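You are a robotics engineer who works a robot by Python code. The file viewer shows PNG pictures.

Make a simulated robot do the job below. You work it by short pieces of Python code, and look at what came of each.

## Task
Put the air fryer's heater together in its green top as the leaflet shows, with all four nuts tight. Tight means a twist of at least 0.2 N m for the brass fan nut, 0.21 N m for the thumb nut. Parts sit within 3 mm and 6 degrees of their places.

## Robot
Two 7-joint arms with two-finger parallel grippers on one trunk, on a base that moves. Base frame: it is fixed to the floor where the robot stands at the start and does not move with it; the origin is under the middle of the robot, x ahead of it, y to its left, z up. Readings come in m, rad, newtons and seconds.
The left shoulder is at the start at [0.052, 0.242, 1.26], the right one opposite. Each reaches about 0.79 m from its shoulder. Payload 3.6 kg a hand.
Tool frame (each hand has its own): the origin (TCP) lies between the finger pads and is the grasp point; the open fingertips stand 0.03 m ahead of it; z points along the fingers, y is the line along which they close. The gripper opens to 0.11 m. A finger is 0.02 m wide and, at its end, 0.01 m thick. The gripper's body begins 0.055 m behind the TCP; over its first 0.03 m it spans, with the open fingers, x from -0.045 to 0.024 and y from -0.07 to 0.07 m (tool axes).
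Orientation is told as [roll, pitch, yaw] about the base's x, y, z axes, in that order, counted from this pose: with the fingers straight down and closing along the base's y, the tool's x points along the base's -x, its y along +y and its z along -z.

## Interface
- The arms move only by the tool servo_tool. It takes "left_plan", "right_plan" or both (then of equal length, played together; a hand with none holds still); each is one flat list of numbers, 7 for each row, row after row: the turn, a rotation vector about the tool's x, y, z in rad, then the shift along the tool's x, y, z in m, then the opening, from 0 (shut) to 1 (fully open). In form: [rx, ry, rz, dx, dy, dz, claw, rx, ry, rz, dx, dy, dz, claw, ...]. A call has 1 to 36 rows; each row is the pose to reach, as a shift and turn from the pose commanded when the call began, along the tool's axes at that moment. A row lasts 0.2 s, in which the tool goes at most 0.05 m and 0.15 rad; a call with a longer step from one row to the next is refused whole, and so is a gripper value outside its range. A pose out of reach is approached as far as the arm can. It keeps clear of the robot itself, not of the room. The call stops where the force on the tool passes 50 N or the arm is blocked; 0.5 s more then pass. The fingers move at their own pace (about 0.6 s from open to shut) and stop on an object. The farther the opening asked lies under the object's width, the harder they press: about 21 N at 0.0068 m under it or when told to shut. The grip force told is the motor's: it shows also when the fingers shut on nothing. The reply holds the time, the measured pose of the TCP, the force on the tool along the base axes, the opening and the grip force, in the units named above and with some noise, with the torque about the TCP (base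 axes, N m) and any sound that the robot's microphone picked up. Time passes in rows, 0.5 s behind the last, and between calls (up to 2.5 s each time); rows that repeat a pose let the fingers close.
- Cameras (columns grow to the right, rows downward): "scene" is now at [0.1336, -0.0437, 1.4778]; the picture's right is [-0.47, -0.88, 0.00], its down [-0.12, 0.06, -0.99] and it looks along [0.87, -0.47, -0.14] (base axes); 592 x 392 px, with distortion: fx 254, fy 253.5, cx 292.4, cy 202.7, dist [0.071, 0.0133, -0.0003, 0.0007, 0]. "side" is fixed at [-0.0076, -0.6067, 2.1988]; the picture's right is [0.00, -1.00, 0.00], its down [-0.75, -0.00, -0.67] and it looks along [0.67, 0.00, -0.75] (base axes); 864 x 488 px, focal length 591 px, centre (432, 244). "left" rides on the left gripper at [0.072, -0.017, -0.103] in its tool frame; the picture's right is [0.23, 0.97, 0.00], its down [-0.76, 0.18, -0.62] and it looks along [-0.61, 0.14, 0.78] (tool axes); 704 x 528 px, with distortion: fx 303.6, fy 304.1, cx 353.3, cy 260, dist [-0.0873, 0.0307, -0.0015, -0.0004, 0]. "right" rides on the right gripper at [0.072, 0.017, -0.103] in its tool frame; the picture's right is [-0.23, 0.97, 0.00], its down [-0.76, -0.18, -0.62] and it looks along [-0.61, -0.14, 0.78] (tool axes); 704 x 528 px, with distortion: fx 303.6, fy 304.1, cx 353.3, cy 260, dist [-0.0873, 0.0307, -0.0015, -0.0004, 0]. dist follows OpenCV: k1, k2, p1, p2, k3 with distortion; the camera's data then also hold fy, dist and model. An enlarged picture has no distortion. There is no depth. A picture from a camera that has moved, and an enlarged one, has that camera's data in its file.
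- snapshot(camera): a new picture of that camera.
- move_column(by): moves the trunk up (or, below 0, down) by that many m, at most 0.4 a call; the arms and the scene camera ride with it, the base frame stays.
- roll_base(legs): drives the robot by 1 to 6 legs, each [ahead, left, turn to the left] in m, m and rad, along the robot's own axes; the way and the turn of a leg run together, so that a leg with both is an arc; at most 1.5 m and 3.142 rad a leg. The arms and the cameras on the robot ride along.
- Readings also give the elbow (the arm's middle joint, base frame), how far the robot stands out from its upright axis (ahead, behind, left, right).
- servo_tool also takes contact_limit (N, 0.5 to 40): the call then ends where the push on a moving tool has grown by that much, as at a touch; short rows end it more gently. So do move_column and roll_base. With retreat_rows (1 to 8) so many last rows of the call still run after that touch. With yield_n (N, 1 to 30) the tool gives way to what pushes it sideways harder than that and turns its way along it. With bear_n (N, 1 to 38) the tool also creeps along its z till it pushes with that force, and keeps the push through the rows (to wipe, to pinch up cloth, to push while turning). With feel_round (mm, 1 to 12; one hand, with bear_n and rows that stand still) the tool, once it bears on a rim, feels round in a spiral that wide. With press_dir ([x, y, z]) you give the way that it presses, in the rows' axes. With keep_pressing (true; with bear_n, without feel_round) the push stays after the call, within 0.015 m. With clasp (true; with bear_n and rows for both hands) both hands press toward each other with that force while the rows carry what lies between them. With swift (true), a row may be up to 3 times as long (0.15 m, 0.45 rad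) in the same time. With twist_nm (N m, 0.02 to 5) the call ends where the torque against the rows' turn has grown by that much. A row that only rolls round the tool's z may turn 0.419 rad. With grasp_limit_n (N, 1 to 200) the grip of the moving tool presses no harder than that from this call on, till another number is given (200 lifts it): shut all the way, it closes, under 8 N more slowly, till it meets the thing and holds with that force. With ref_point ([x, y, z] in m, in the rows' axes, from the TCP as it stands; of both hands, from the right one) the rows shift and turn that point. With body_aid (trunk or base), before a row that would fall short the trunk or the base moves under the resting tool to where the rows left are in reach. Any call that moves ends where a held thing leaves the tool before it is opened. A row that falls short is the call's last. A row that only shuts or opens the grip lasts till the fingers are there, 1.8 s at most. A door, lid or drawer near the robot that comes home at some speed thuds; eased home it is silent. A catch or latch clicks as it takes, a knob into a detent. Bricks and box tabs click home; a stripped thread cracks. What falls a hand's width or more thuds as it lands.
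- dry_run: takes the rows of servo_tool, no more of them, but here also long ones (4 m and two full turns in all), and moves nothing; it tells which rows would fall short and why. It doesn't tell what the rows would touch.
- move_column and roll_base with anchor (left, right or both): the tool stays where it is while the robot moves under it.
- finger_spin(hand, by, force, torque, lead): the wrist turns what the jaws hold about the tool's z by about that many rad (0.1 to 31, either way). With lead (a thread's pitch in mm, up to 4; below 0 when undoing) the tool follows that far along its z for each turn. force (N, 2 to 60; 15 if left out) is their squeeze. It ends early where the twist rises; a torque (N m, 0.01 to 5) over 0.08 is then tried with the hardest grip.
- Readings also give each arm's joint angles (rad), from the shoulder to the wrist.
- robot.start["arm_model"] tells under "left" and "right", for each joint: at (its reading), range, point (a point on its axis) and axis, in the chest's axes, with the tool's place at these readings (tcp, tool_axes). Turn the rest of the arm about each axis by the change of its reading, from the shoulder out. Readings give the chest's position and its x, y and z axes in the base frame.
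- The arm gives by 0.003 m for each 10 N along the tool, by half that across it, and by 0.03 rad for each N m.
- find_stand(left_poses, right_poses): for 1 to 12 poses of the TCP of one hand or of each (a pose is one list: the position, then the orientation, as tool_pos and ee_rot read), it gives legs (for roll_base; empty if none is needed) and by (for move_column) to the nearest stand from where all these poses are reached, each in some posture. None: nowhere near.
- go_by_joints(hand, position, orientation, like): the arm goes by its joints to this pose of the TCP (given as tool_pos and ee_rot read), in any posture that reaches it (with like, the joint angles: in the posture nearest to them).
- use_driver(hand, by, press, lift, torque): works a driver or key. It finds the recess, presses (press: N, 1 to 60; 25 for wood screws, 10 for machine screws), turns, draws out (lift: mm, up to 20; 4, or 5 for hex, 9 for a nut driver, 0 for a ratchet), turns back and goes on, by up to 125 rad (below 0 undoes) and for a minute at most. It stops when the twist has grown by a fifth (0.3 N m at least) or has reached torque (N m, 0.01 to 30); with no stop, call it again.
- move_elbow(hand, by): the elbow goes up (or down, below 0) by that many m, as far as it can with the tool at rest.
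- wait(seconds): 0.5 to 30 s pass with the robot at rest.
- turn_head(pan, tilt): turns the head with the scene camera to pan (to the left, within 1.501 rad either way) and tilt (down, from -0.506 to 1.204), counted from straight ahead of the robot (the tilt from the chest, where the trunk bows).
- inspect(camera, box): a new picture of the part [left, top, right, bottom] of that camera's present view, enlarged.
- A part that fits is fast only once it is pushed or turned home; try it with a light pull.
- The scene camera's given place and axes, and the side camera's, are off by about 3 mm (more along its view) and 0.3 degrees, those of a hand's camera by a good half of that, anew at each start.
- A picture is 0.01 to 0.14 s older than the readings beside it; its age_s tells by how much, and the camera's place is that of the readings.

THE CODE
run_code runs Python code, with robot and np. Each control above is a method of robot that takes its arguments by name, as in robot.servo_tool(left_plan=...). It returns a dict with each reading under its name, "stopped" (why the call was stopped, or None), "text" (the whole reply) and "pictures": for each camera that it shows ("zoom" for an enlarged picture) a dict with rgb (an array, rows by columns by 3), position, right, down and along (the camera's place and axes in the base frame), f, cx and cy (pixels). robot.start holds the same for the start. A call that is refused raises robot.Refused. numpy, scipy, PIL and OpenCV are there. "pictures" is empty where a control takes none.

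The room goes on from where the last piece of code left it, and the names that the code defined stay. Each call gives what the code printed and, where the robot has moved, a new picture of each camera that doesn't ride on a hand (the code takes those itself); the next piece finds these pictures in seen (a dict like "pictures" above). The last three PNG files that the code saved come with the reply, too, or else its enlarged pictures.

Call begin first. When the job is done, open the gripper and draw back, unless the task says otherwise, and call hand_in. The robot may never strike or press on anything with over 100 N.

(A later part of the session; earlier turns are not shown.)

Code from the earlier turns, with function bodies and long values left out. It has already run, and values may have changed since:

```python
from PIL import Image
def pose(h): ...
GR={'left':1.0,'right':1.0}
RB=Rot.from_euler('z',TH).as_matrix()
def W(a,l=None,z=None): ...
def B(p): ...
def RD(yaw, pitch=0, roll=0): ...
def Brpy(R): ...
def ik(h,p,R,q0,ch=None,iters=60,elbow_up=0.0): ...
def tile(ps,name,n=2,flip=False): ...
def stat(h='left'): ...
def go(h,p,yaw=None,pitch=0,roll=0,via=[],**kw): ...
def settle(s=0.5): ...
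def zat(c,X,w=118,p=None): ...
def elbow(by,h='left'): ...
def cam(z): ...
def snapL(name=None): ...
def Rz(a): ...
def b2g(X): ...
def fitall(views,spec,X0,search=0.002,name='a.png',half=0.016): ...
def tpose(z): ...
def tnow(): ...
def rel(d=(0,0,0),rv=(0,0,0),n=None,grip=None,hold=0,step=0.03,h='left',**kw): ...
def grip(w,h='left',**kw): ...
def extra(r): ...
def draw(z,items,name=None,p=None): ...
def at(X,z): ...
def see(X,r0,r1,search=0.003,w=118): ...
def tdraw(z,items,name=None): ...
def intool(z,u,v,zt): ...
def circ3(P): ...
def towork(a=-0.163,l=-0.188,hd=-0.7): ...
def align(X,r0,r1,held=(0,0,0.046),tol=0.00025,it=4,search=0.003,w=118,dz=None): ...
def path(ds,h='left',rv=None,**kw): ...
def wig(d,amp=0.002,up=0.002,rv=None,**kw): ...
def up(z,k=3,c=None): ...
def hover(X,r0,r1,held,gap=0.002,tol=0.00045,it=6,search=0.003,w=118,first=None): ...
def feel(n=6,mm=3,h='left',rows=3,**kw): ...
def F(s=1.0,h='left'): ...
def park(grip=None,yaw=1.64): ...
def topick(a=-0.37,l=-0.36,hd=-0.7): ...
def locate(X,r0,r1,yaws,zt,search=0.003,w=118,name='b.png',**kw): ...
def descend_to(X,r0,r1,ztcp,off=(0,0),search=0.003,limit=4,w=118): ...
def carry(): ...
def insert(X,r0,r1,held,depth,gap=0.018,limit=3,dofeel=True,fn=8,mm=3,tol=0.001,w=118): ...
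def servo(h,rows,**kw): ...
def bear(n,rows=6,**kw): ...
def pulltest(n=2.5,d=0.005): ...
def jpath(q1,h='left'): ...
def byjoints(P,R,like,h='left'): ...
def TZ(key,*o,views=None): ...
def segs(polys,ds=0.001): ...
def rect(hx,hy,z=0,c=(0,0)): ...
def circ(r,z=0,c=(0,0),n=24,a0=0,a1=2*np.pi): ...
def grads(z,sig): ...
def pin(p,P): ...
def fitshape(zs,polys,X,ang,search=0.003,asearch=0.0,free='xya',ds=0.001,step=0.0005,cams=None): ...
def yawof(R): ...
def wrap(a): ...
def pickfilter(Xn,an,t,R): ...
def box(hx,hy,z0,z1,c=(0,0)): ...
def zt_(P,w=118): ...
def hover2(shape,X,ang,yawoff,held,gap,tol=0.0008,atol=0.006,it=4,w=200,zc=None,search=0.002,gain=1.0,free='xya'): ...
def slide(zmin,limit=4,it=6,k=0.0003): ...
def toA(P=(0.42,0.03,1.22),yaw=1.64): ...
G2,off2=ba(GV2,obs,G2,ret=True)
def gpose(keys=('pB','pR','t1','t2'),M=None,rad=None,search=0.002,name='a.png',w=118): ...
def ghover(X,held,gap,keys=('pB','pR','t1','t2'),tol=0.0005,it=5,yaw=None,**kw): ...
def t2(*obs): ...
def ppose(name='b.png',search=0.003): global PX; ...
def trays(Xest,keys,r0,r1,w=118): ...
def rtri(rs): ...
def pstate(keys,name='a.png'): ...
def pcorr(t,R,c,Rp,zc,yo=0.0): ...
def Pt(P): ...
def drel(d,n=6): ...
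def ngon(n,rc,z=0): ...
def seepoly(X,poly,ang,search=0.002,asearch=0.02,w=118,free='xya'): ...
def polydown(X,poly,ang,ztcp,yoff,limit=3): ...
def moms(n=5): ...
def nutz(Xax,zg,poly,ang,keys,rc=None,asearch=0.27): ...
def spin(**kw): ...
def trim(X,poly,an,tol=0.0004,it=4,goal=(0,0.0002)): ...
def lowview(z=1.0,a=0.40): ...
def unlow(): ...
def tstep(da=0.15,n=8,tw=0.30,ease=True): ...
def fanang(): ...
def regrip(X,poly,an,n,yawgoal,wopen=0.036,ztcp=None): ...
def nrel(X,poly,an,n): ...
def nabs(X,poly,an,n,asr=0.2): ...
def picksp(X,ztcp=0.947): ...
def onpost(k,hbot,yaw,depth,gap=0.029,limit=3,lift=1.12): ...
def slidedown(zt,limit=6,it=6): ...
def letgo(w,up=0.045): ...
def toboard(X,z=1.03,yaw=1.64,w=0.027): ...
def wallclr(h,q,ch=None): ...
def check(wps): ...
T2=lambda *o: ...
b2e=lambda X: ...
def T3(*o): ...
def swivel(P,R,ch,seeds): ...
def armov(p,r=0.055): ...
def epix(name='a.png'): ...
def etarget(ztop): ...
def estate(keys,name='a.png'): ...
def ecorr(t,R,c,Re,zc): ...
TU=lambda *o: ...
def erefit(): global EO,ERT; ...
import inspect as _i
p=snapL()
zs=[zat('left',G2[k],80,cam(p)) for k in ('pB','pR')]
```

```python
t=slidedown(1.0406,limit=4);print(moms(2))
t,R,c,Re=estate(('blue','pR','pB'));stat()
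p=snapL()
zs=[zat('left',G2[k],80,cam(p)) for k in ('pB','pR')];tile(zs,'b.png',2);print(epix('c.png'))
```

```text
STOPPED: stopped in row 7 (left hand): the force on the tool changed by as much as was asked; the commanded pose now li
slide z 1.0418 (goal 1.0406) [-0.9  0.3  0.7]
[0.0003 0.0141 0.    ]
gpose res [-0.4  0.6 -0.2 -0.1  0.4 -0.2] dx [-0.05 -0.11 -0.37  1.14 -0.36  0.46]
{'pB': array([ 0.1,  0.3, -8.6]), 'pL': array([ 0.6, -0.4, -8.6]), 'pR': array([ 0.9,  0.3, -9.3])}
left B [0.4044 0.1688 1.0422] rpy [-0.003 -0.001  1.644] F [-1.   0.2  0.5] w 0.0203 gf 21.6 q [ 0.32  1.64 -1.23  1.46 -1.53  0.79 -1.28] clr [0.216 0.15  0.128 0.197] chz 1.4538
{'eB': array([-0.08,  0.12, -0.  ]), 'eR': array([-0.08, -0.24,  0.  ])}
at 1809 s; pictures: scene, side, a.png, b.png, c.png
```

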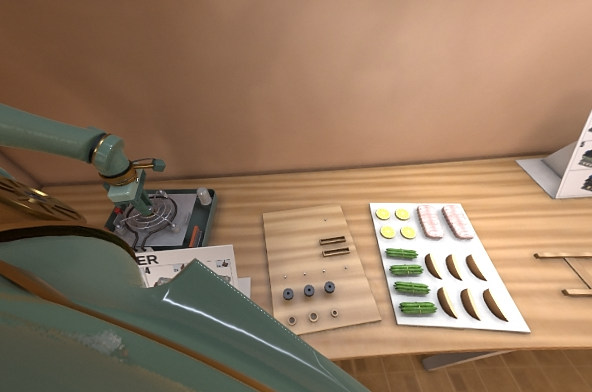

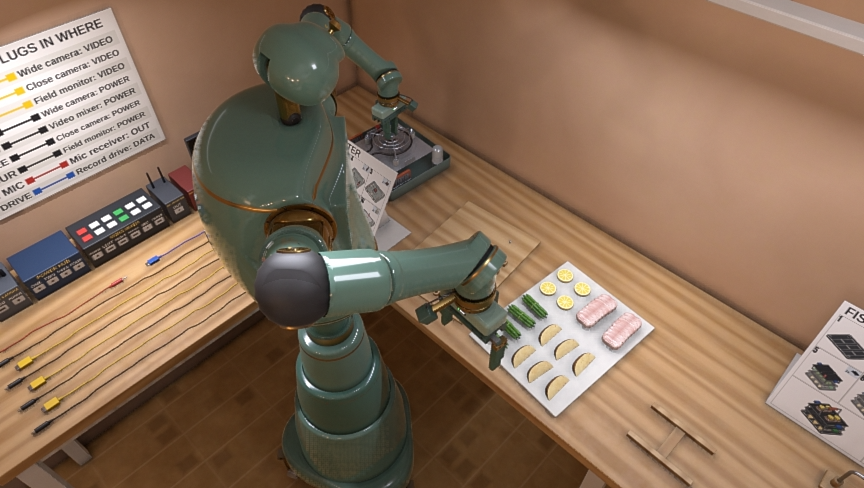

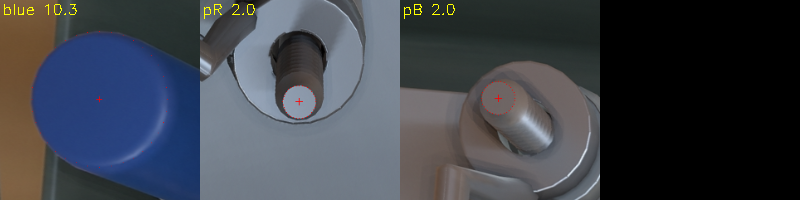

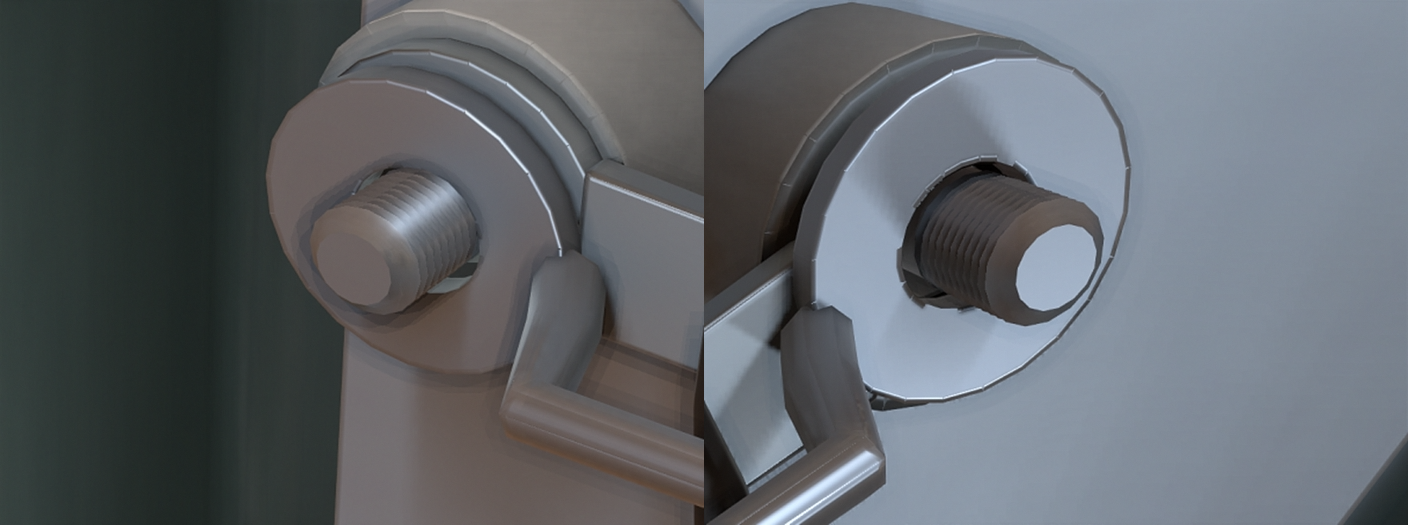

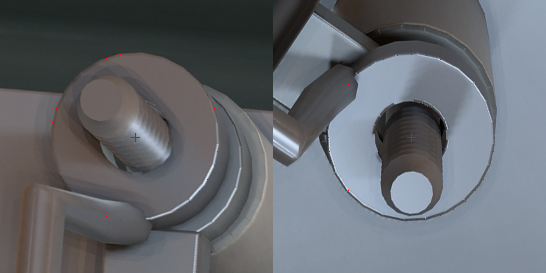

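```python
bear(4);print(moms(2))
rel((0,0,0.0008));print(F(0.6))
letgo(0.028,up=0.06);stat()
settle();p=snapL();Image.fromarray(p['rgb']).save('b.png')
```

```text
bear 4 [0.6718 0.2955 2.21  ] [0.4054 0.1684 1.0418]
[-0.0067  0.0143 -0.01  ]
[0.9053 0.9054 3.21  ]
left B [0.4055 0.1705 1.1005] rpy [-0.005 -0.003  1.639] F [ 0.2 -0.1  1.1] w 0.0282 gf 0.1 q [ 0.34  1.79 -1.19  1.58 -1.51  0.86 -1.31] clr [0.248 0.184 0.14  0.197] chz 1.4538
at 1816 s; pictures: scene, side, b.png
```

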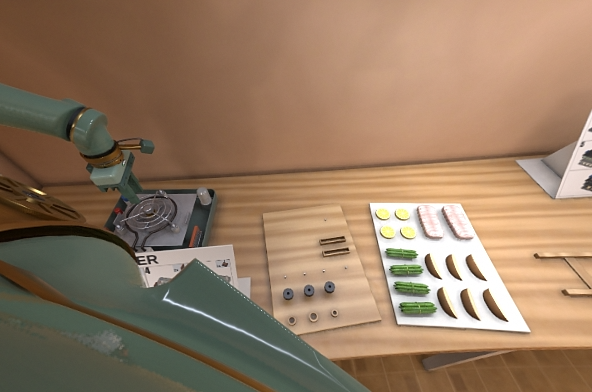

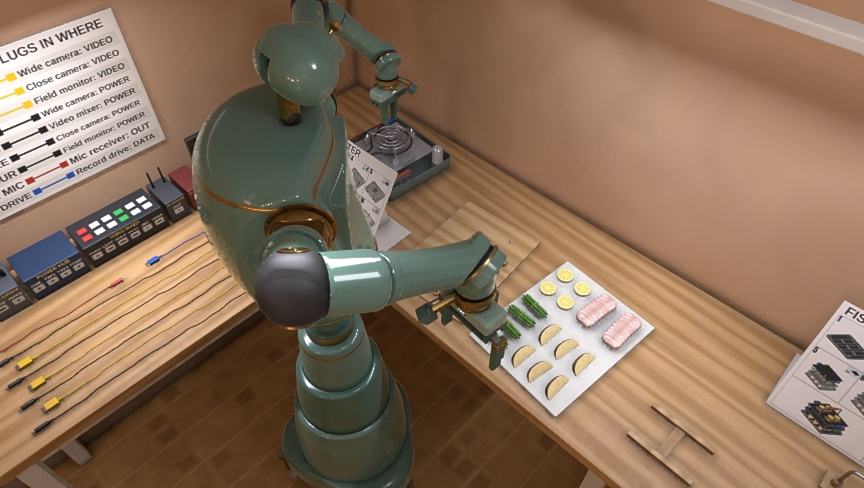

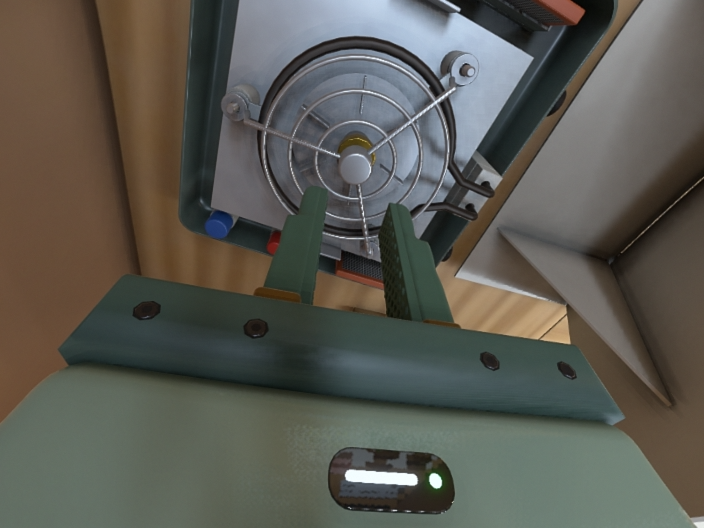

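```python
go('left',(0.40,0.0,1.16),np.pi/2,via=[(W(0.405,0.16,1.14),None)])
lowview(1.0)
p=snapL();Image.fromarray(p['rgb']).save('a.png')
zs=[zat('left',at(G2[k],0.99),70,cam(p)) for k in ('pB','pL','pR')];tile([z for z in zs if z is not None],'b.png',2)
unlow();stat()
```

```text
left B [ 0.398  -0.1012  0.9986] rpy [ 0.    -0.803  1.567] F [-1.   0.5  0. ] w 0.1097 gf 0.0 q [ 1.12  0.62 -1.92  1.04 -2.52  1.97 -0.92] clr [0.123 0.114 0.113 0.197] chz 1.4537
left B [0.4008 0.0011 1.1508] rpy [-0.004  0.01   1.576] F [-0.1 -0.1  0.2] w 0.0357 gf 0.0 q [ 1.35  1.59 -1.72  1.86 -2.09  1.42 -0.98] clr [0.212 0.197 0.14  0.2  ] chz 1.4548
at 1824 s; pictures: scene, side, a.png, b.png
```

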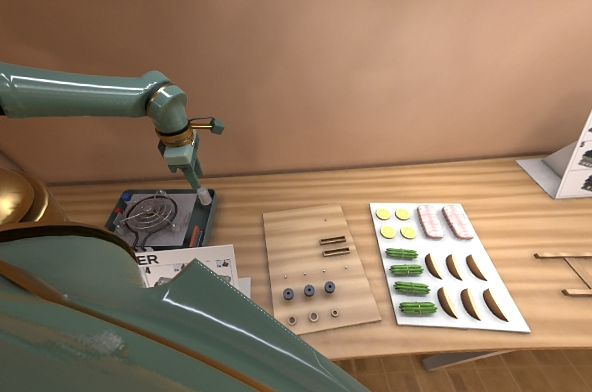

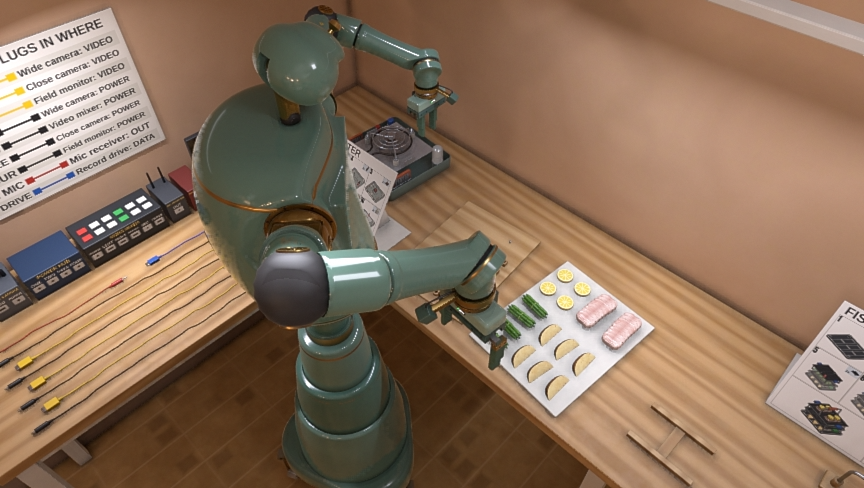

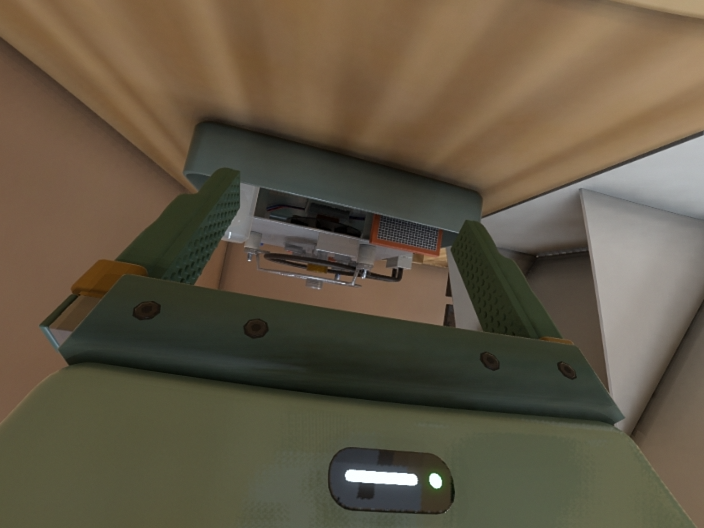

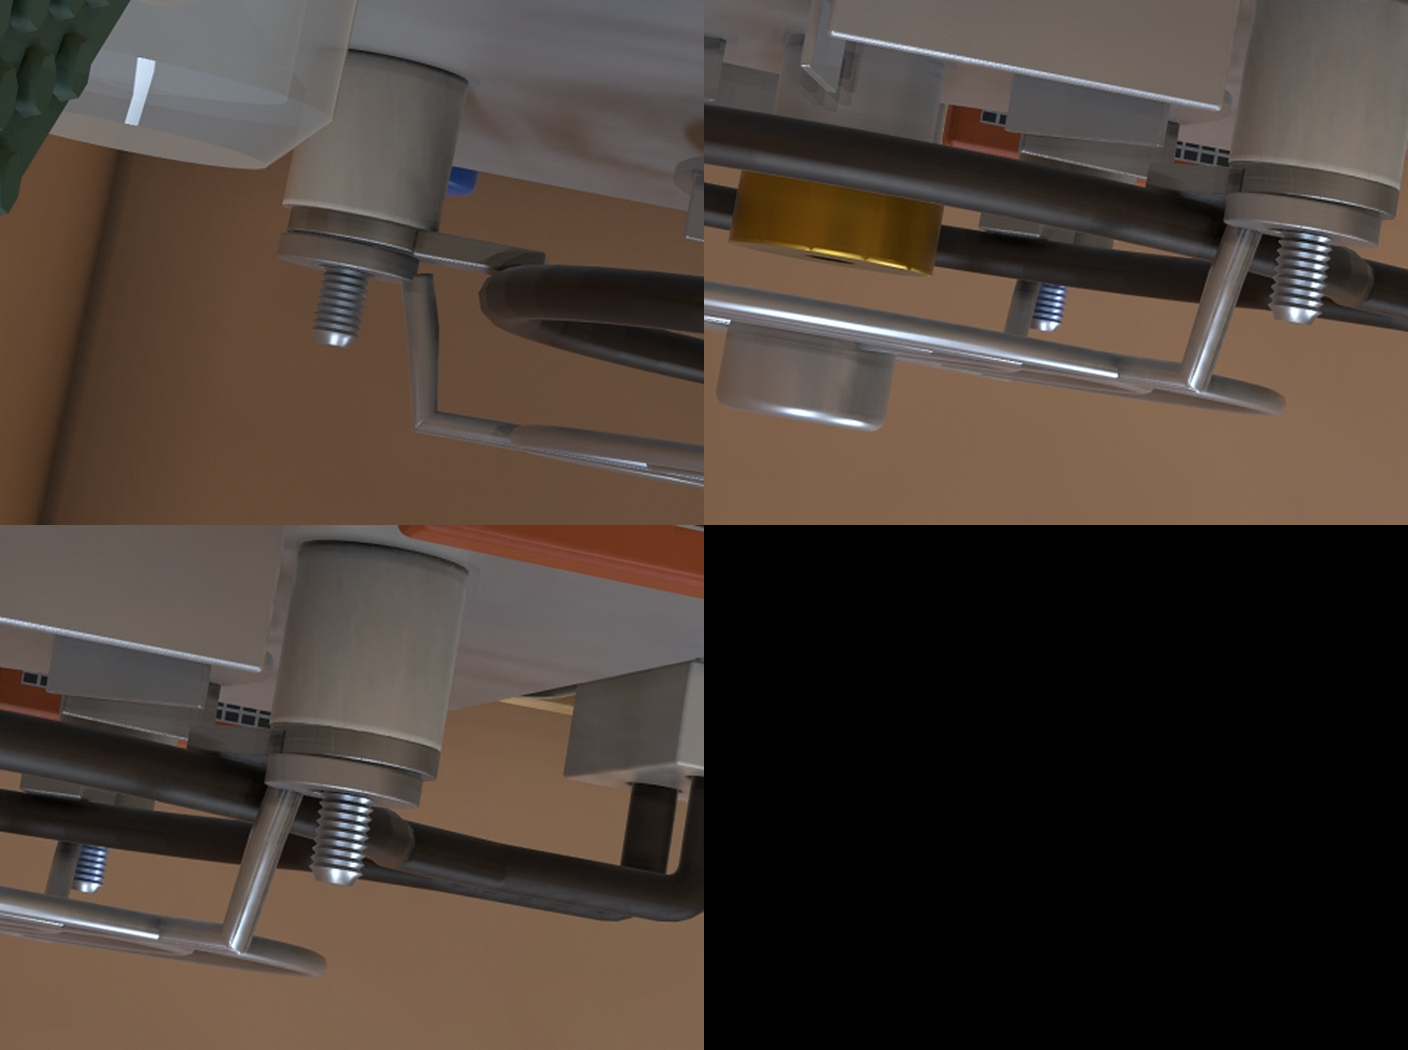

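```python
N={'n1':np.array([0.1511,-0.2095,0.9428]),'n2':np.array([0.1549,-0.2643,0.9428]),'n3':np.array([0.159,-0.319,0.9428])}
for k in N:
    for yaw in (0.8,1.64,2.4):
        try: check([((0.38,-0.25,1.16),1.64),(at(N[k],1.10),yaw),(at(N[k],0.96),yaw)])
        except Exception as e: print(k,yaw,str(e)[:100])
```

```text
(array([ 0.1511, -0.2095,  0.96  ]), 0.8) every row is in reach [ 0.103 -0.016  0.018  0.118] [0.532 0.27 ] [ 0.98  0.72 -1.97  1.94 -2.73  1.28 -0.47] elbow [ 0.28 -0.    1.3 ] wrist [ 0.15 -0.21  1.15]
(array([ 0.1511, -0.2095,  0.96  ]), 1.64) every row is in reach [ 0.089 -0.023  0.018  0.138] [0.517 0.279] [ 0.89  0.74 -1.85  1.94 -2.77  1.35  0.28] elbow [0.28 0.01 1.29] wrist [ 0.15 -0.21  1.15]
(array([ 0.1511, -0.2095,  0.96  ]), 2.4) every row is in reach [ 0.074 -0.03   0.018  0.115] [0.505 0.289] [ 0.79  0.76 -1.73  1.94 -2.82  1.41  0.96] elbow [0.27 0.03 1.28] wrist [ 0.15 -0.21  1.15]
(array([ 0.1549, -0.2643,  0.96  ]), 0.8) every row is in reach [0.097 0.018 0.071 0.172] [0.578 0.275] [ 1.02  0.58 -1.93  1.8  -2.62  1.3  -0.52] elbow [ 0.28 -0.05  1.3 ] wrist [ 0.15 -0.26  1.15]
(array([ 0.1549, -0.2643,  0.96  ]), 1.64) every row is in reach [0.081 0.007 0.071 0.193] [0.563 0.283] [ 0.93  0.6  -1.81  1.8  -2.69  1.38  0.24] elbow [ 0.27 -0.03  1.28] wrist [ 0.15 -0.26  1.15]
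(array([ 0.1549, -0.2643,  0.96  ]), 2.4) every row is in reach [ 0.064 -0.004  0.071  0.17 ] [0.551 0.293] [ 0.84  0.61 -1.7   1.8  -2.75  1.45  0.91] elbow [ 0.26 -0.02  1.27] wrist [ 0.15 -0.26  1.15]
(array([ 0.159, -0.319,  0.96 ]), 0.8) every row is in reach [0.089 0.047 0.113 0.198] [0.622 0.287] [ 1.04  0.43 -1.89  1.63 -2.52  1.3  -0.59] elbow [ 0.27 -0.09  1.29] wrist [ 0.16 -0.32  1.15]
(array([ 0.159, -0.319,  0.96 ]), 1.64) every row is in reach [0.072 0.032 0.112 0.198] [0.609 0.294] [ 0.96  0.45 -1.78  1.63 -2.6   1.39  0.17] elbow [ 0.26 -0.08  1.28] wrist [ 0.16 -0.32  1.15]
(array([ 0.159, -0.319,  0.96 ]), 2.4) every row is in reach [0.054 0.018 0.113 0.198] [0.598 0.303] [ 0.87  0.46 -1.66  1.63 -2.69  1.47  0.85] elbow [ 0.25 -0.07  1.26] wrist [ 0.16 -0.32  1.15]
at 1824 s; pictures: scene, side
```

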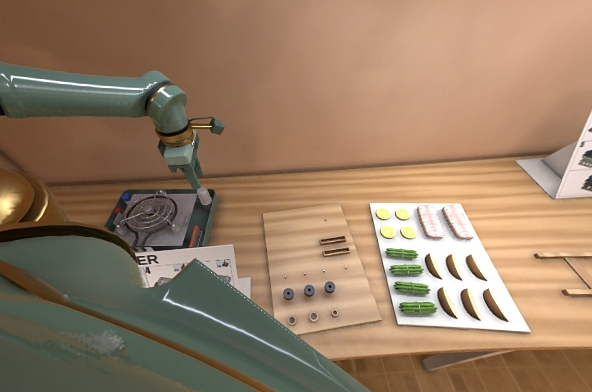

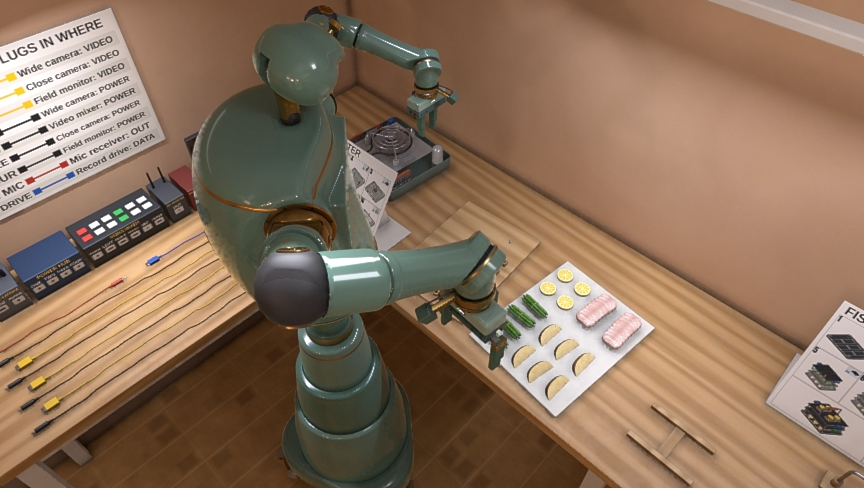

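```python
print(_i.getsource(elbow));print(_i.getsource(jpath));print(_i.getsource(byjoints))
go('left',(0.42,0.03,1.22),1.64);stat()
q1,ok=ik('left',W(0.42,0.03,1.22),RD(1.64),[2.0,1.5,-2.3,1.8,-2.1,1.5,-1.1]);Pp=jpath(q1);print(q1.round(2),ok,Pp.min(0),Pp.max(0))
if ok and Pp[:,2].min()>1.12 and Pp[:,0].max()<0.5 and Pp[:,0].min()>0.3:
    byjoints((0.42,0.03,1.22),RD(1.64),q1);stat()
for k in N:
    for yaw in (0.8,1.64):
        try: check([((0.38,-0.25,1.16),1.64),(at(N[k],1.10),yaw),(at(N[k],0.96),yaw)])
        except Exception as e: print(k,yaw,str(e)[:100])
```

```text
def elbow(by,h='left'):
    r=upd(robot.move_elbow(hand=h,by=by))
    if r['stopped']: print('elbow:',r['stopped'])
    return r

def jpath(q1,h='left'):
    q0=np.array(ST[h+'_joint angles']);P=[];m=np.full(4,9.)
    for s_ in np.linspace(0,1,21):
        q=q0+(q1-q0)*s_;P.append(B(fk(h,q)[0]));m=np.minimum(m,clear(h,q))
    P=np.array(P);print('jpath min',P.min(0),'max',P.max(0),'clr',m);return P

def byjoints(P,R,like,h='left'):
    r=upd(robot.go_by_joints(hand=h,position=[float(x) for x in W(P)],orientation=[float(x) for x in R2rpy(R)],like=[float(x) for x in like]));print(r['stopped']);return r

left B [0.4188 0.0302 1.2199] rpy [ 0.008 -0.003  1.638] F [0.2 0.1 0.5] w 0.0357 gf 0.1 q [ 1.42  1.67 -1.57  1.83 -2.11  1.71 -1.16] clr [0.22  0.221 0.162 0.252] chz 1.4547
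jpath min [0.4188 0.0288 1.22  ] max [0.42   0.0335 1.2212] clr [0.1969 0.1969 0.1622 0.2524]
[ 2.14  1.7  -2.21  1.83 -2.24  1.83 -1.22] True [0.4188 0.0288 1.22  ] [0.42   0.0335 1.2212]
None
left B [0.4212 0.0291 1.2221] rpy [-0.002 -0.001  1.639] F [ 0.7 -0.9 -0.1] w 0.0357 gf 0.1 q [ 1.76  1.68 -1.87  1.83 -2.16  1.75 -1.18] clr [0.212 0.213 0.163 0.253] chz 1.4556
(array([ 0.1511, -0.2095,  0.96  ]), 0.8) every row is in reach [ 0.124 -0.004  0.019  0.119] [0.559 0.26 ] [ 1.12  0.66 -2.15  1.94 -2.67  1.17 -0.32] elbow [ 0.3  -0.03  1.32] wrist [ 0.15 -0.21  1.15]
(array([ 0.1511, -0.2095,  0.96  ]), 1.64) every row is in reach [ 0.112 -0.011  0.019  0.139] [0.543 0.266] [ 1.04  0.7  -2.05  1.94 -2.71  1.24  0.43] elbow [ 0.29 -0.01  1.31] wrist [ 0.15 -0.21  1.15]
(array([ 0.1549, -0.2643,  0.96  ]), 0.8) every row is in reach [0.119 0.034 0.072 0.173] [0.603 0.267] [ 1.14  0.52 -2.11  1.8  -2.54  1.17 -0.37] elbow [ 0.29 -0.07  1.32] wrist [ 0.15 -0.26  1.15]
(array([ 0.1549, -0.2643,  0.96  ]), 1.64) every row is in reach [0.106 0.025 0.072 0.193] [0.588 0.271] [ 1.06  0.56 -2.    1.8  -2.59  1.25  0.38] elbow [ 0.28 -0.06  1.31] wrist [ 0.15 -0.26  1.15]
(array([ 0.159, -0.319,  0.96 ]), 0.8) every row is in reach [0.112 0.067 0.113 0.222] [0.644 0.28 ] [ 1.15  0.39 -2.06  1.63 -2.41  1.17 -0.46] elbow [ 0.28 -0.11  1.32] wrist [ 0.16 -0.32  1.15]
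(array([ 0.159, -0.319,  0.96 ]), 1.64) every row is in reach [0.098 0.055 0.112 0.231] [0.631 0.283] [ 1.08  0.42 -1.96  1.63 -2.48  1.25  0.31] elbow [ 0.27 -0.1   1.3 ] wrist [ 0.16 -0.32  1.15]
at 1826 s; pictures: scene, side
```

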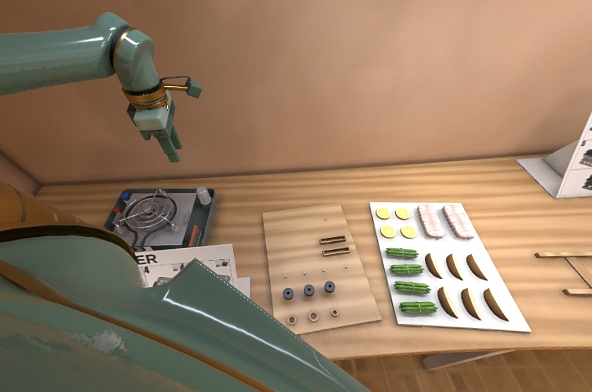

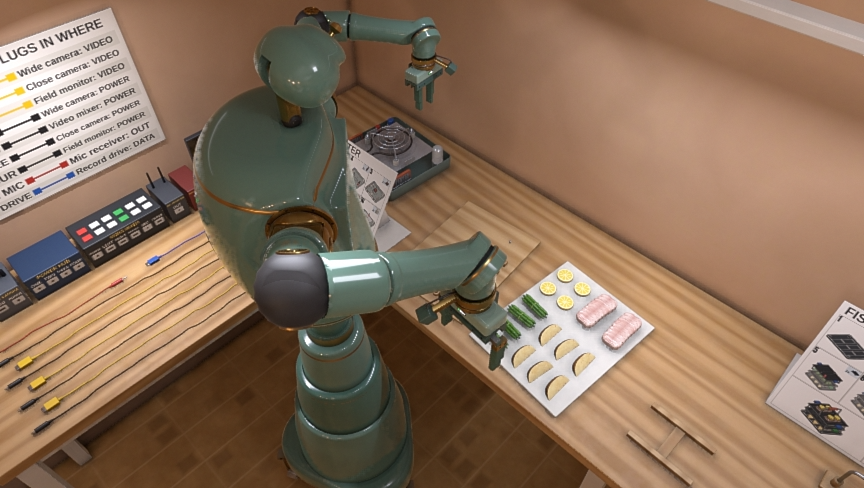

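```python
go('left',at(N['n3'],1.02),1.64,via=[(W(0.38,-0.25,1.16),None),(W(N['n3'][0],N['n3'][1],1.12),RD(1.64))],grip=0.042/0.11);settle();stat()
p=snapL();Image.fromarray(p['rgb']).save('a.png')
TP=ngon(10,0.0133/np.cos(np.pi/10))
z=zat('left',N['n3'],118,cam(p))
X,an,vis=fitshape(z,TP,N['n3'],0.0,search=0.004,asearch=0.31,free='xya',ds=0.001,step=0.001)
print(X,an);tile([z,vis[0]],'b.png',2)
```

```text
left B [ 0.1555 -0.3184  1.0185] rpy [0.001 0.002 1.637] F [0.  0.  1.3] w 0.0417 gf 0.0 q [ 1.17  0.48 -1.92  1.81 -2.48  1.39  0.3 ] clr [0.129 0.082 0.128 0.248] chz 1.4567
[ 0.1576 -0.3177  0.9428] 0.07154734886636649
at 1831 s; pictures: scene, side, a.png, b.png
```

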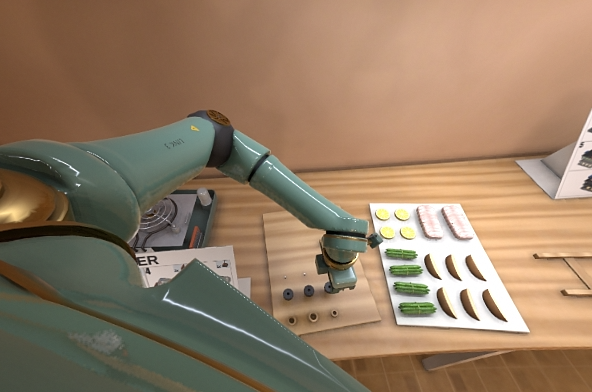

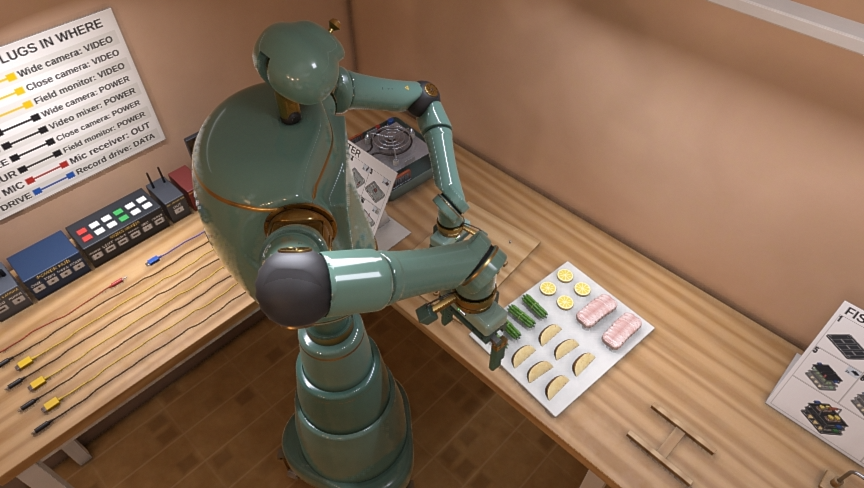

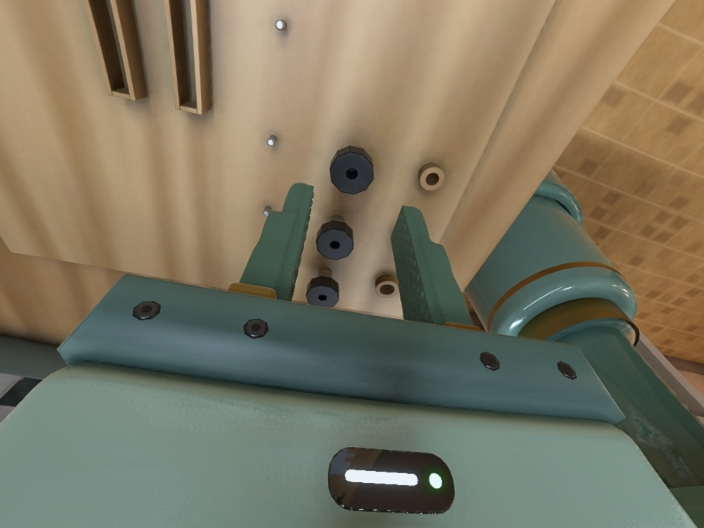

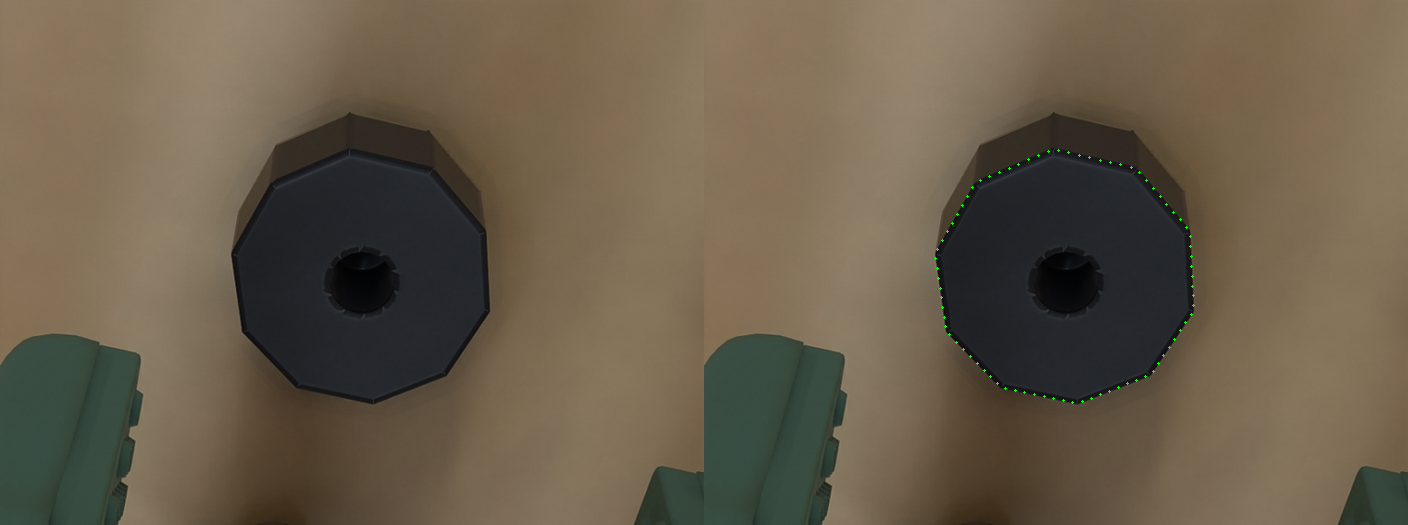

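```python
YO=np.pi/2-np.pi/10
go('left',at(X,0.995),an+YO,grip=0.038/0.11)
X,an,t,R,v,z=polydown(X,TP,an,0.961,YO)
X,an,t,R,v,z=trim(X,TP,an);print(X,t);stat()
p=snapL();tile([p,v],'a.png',2)
```

```text
in tool [ 0.61 -0.35 17.  ] dyaw -0.001 [ 0.1584 -0.3185  0.9598] [-0.1  0.  -0.4]
trim [ 0.52 -0.3  17.1 ] [-0.0009 -0.0002]
trim [ 1.12  0.63 17.11] [-0.0008  0.0001]
trim [ 0.19 -0.83 16.66] [-0.0002  0.0012]
trim [-0.49  0.52 16.69] [-0.001  -0.0002]
[ 0.1574 -0.3191  0.9428] [ 0.1578 -0.3197  0.9595]
left B [ 0.1579 -0.3192  0.9588] rpy [0.001 0.001 1.326] F [0.2 0.8 0.2] w 0.0375 gf 0.1 q [ 1.1   0.4  -1.99  1.62 -2.46  1.22  0.01] clr [0.103 0.059 0.129 0.247] chz 1.4567
at 1840 s; pictures: scene, side, a.png
```

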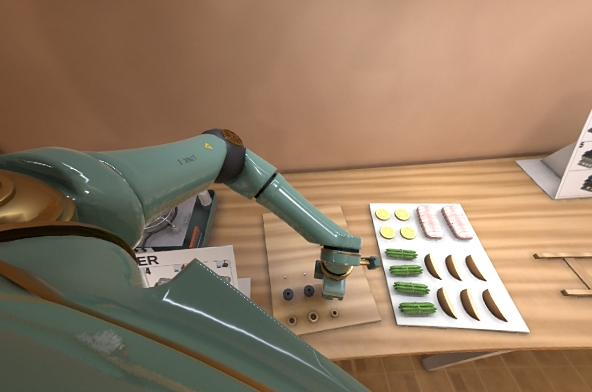

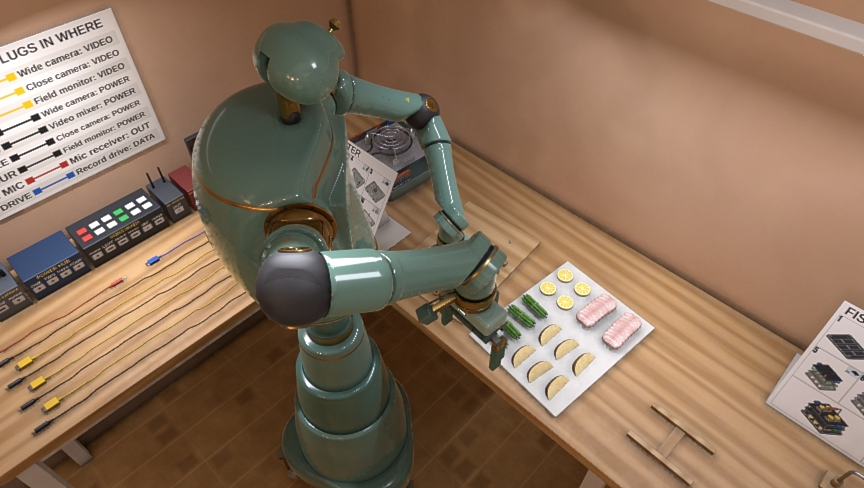

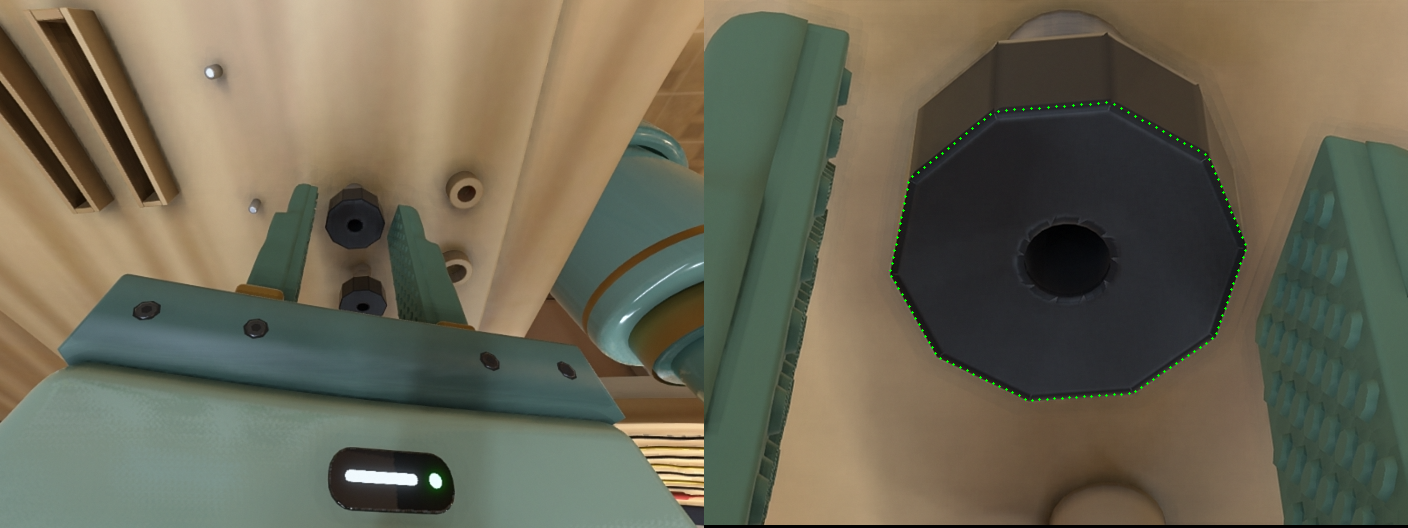

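```python
def pickn(X,an):
    grip(0);settle(0.5);stat()
    X,an,t,R,v,z=seepoly(X,TP,an);h=R.T@(X-t);print('in tool',(h*1000).round(2))
    r=rel((0,0,0.016),n=8,contact_limit=4);print(extra(r)[1:],F(0.5))
    if r['stopped']: return h,an,z
    r=rel((0,0,0.03),n=4,contact_limit=4);print(extra(r)[1:],F(0.5))
    yo=an-Brpy(RB@R)[2]
    z=zt_(h);t,R=tpose(z);Xn,an2,vis=fitshape(z,TP,t+R@h,Brpy(RB@R)[2]+yo,search=0.0015,asearch=0.02,free='xya',ds=0.0006)
    h2=R.T@(Xn-t);print('held top',(h2*1000).round(2),'yo',an2-Brpy(RB@R)[2]);stat()
    return h2,an2-Brpy(RB@R)[2],vis[0]
HN,yo,v=pickn(X,an)
p=snapL();tile([p,v],'a.png',2)
zs=robot.inspect(camera='scene',box=[300,240,380,293])
```

```text
left B [ 0.1584 -0.32    0.9585] rpy [ 0.001 -0.001  1.326] F [-1.   0.3  0.9] w 0.0266 gf 21.0 q [ 1.1   0.4  -1.99  1.62 -2.46  1.22  0.01] clr [0.103 0.059 0.129 0.248] chz 1.4567
in tool [-0.57  0.42 16.4 ]
[] [ 0.1016 -0.1933 -0.29  ]
[] [ 0.1325  0.2232 -0.37  ]
held top [-0.52  0.36 16.4 ] yo -1.2618673668262324
left B [ 0.1576 -0.318   1.0055] rpy [ 0.001 -0.001  1.326] F [-0.3 -0.7  0.4] w 0.0266 gf 20.9 q [ 1.22  0.45 -2.    1.78 -2.42  1.3   0.04] clr [0.134 0.085 0.128 0.246] chz 1.4535
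at 1846 s; pictures: scene, side, a.png
```

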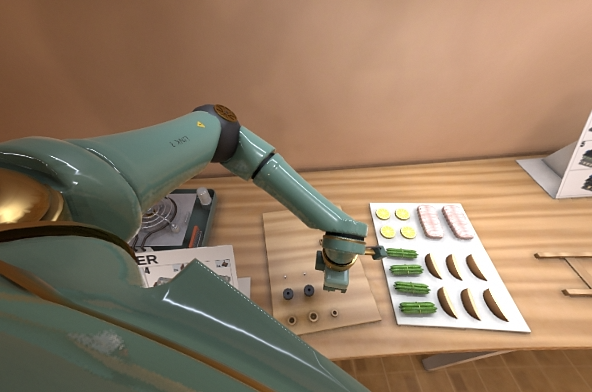

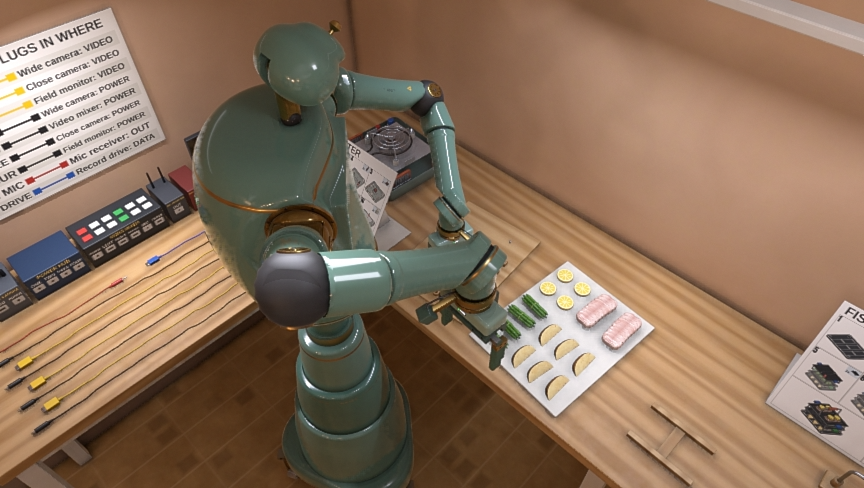

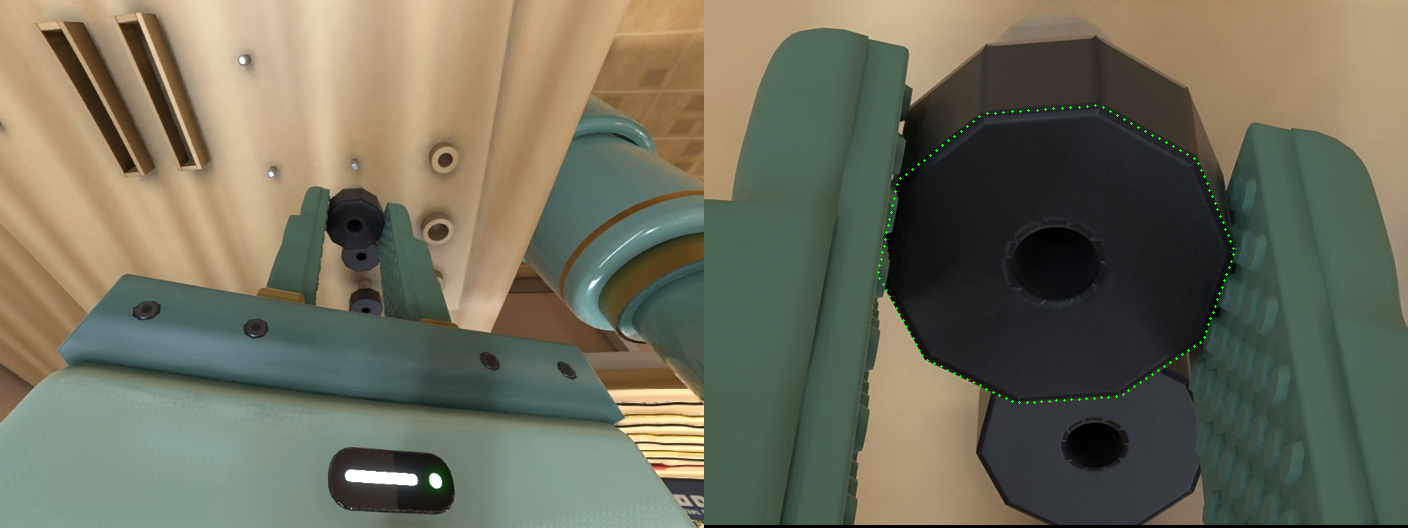

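```python
hb=HN+[0,0,0.0318]
def overpost(k,hbot,yaw,gap=0.029):
    p=B(pose('left')[0]);X=G2[k]
    go('left',(0.40,-0.08,1.15),yaw,via=[(W(p[0],p[1],1.08),None),(W(0.30,-0.25,1.13),None)])
    go('left',at(X,X[2]+hbot[2]+gap+0.012),yaw,via=[(W(X[0],X[1]-0.02,1.14),None)])
    drel((0,0,-gap-0.012-0.014))
    c,t,R,v,z=hover(X,0.0017,0.0023,hbot,gap=gap,tol=0.0006,it=5);stat()
    return c,t,R,v,z
c,t,R,v,z=overpost('pB',hb,2.2)
p=snapL();tile([p,z],'a.png',2);Image.fromarray(v).save('b.png')
```

```text
hover [ -0.75  -0.26 -41.11] r 1.97 c [0.4894 0.1606 1.0013] tilt [ 0.0035 -0.0019]
hover [  0.8    0.42 -29.76] r 1.97 c [0.49   0.1609 1.0013] tilt [ 0.004  -0.0013]
hover [  0.27   0.28 -31.3 ] r 1.97 c [0.4899 0.1615 1.0013] tilt [-0.0048 -0.0015]
hover [  0.32   0.27 -29.  ] r 1.98 c [0.4889 0.16   1.0013] tilt [-0.0001  0.0044]
left B [0.4883 0.1598 1.0778] rpy [-0.003 -0.002  2.202] F [0.5 1.5 0.4] w 0.0266 gf 21.1 q [ 1.28  1.48 -1.95  1.11 -1.56  1.12 -1.  ] clr [0.198 0.189 0.217 0.318] chz 1.4535
at 1856 s; pictures: scene, side, a.png, b.png
```

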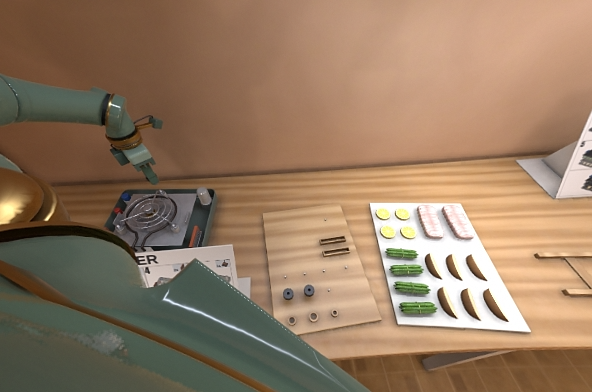

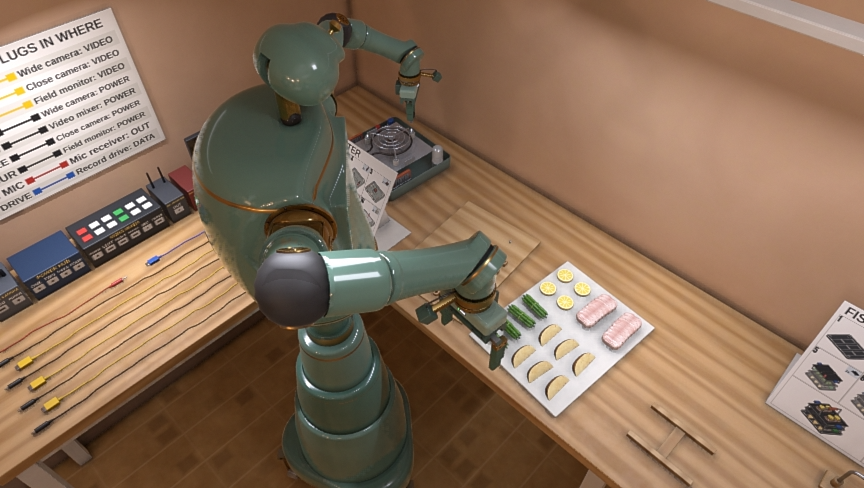

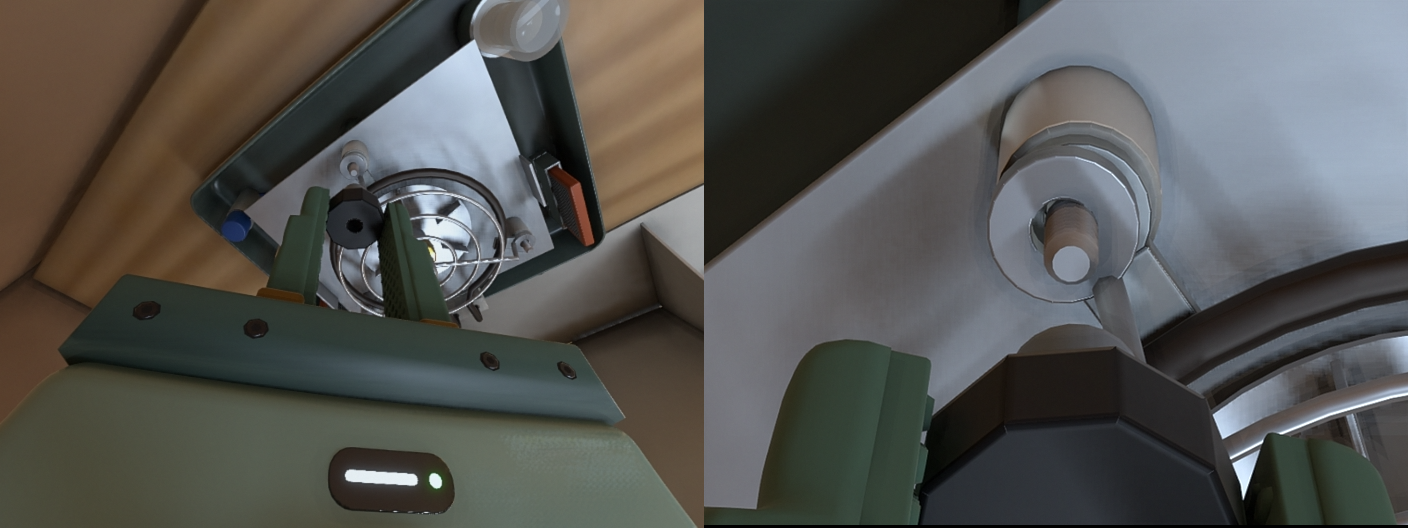

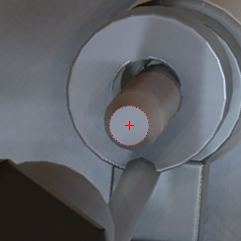

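```python
d=c-(t+R@hb);z0=t[2]+d[2]
rel((d[0],d[1],d[2]+0.003),n=4,contact_limit=3)
t,R,d=ghover(G2['pB'],hb,0.003,keys=('pR','blue'),tol=0.0006,it=3)
z0=t[2]+d[2]
r=rel((d[0]*0.7,d[1]*0.7,-0.010),n=12,contact_limit=3);f=F(0.6);print('sunk %.1f'%((z0-tnow()[0][2])*1000),f,extra(r)[1:]);stat()
```

```text
gpose res [-0.  -0.2 -0.   0.2] dx [-0.6   1.47 -0.04  0.33 -0.18  5.12]
ghover [ 0.3  -0.6  -3.18] tilt [0.0009 0.0034] yaw 2.2074
gpose res [ 0.  -0.2 -0.   0.2] dx [-0.6   1.43  0.    0.34 -0.17  5.26]
ghover [ 0.73 -0.58 -2.77] tilt [0.0008 0.0034] yaw 2.2076
gpose res [ 0.  -0.2 -0.   0.2] dx [-0.9   0.1  -0.    0.27 -0.14  3.73]
ghover [-0.81  0.19 -2.61] tilt [0.0012 0.0044] yaw 2.2062
STOPPED: stopped in row 6 (left hand): the force on the tool changed by as much as was asked; the commanded pose now li
sunk 1.1 [-0.87    0.3033  0.66  ] ["stopped in row 6 (left hand): the force on the tool changed by as much as was asked; the commanded pose now lies on the row's line, as far along as the tool got"]
left B [0.4914 0.1601 1.0485] rpy [-0.001 -0.004  2.202] F [-1.4  0.  -0.1] w 0.0266 gf 20.9 q [ 1.18  1.4  -1.96  1.02 -1.43  1.04 -1.04] clr [0.187 0.179 0.213 0.32 ] chz 1.4535
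at 1863 s; pictures: scene, side, a.png
```

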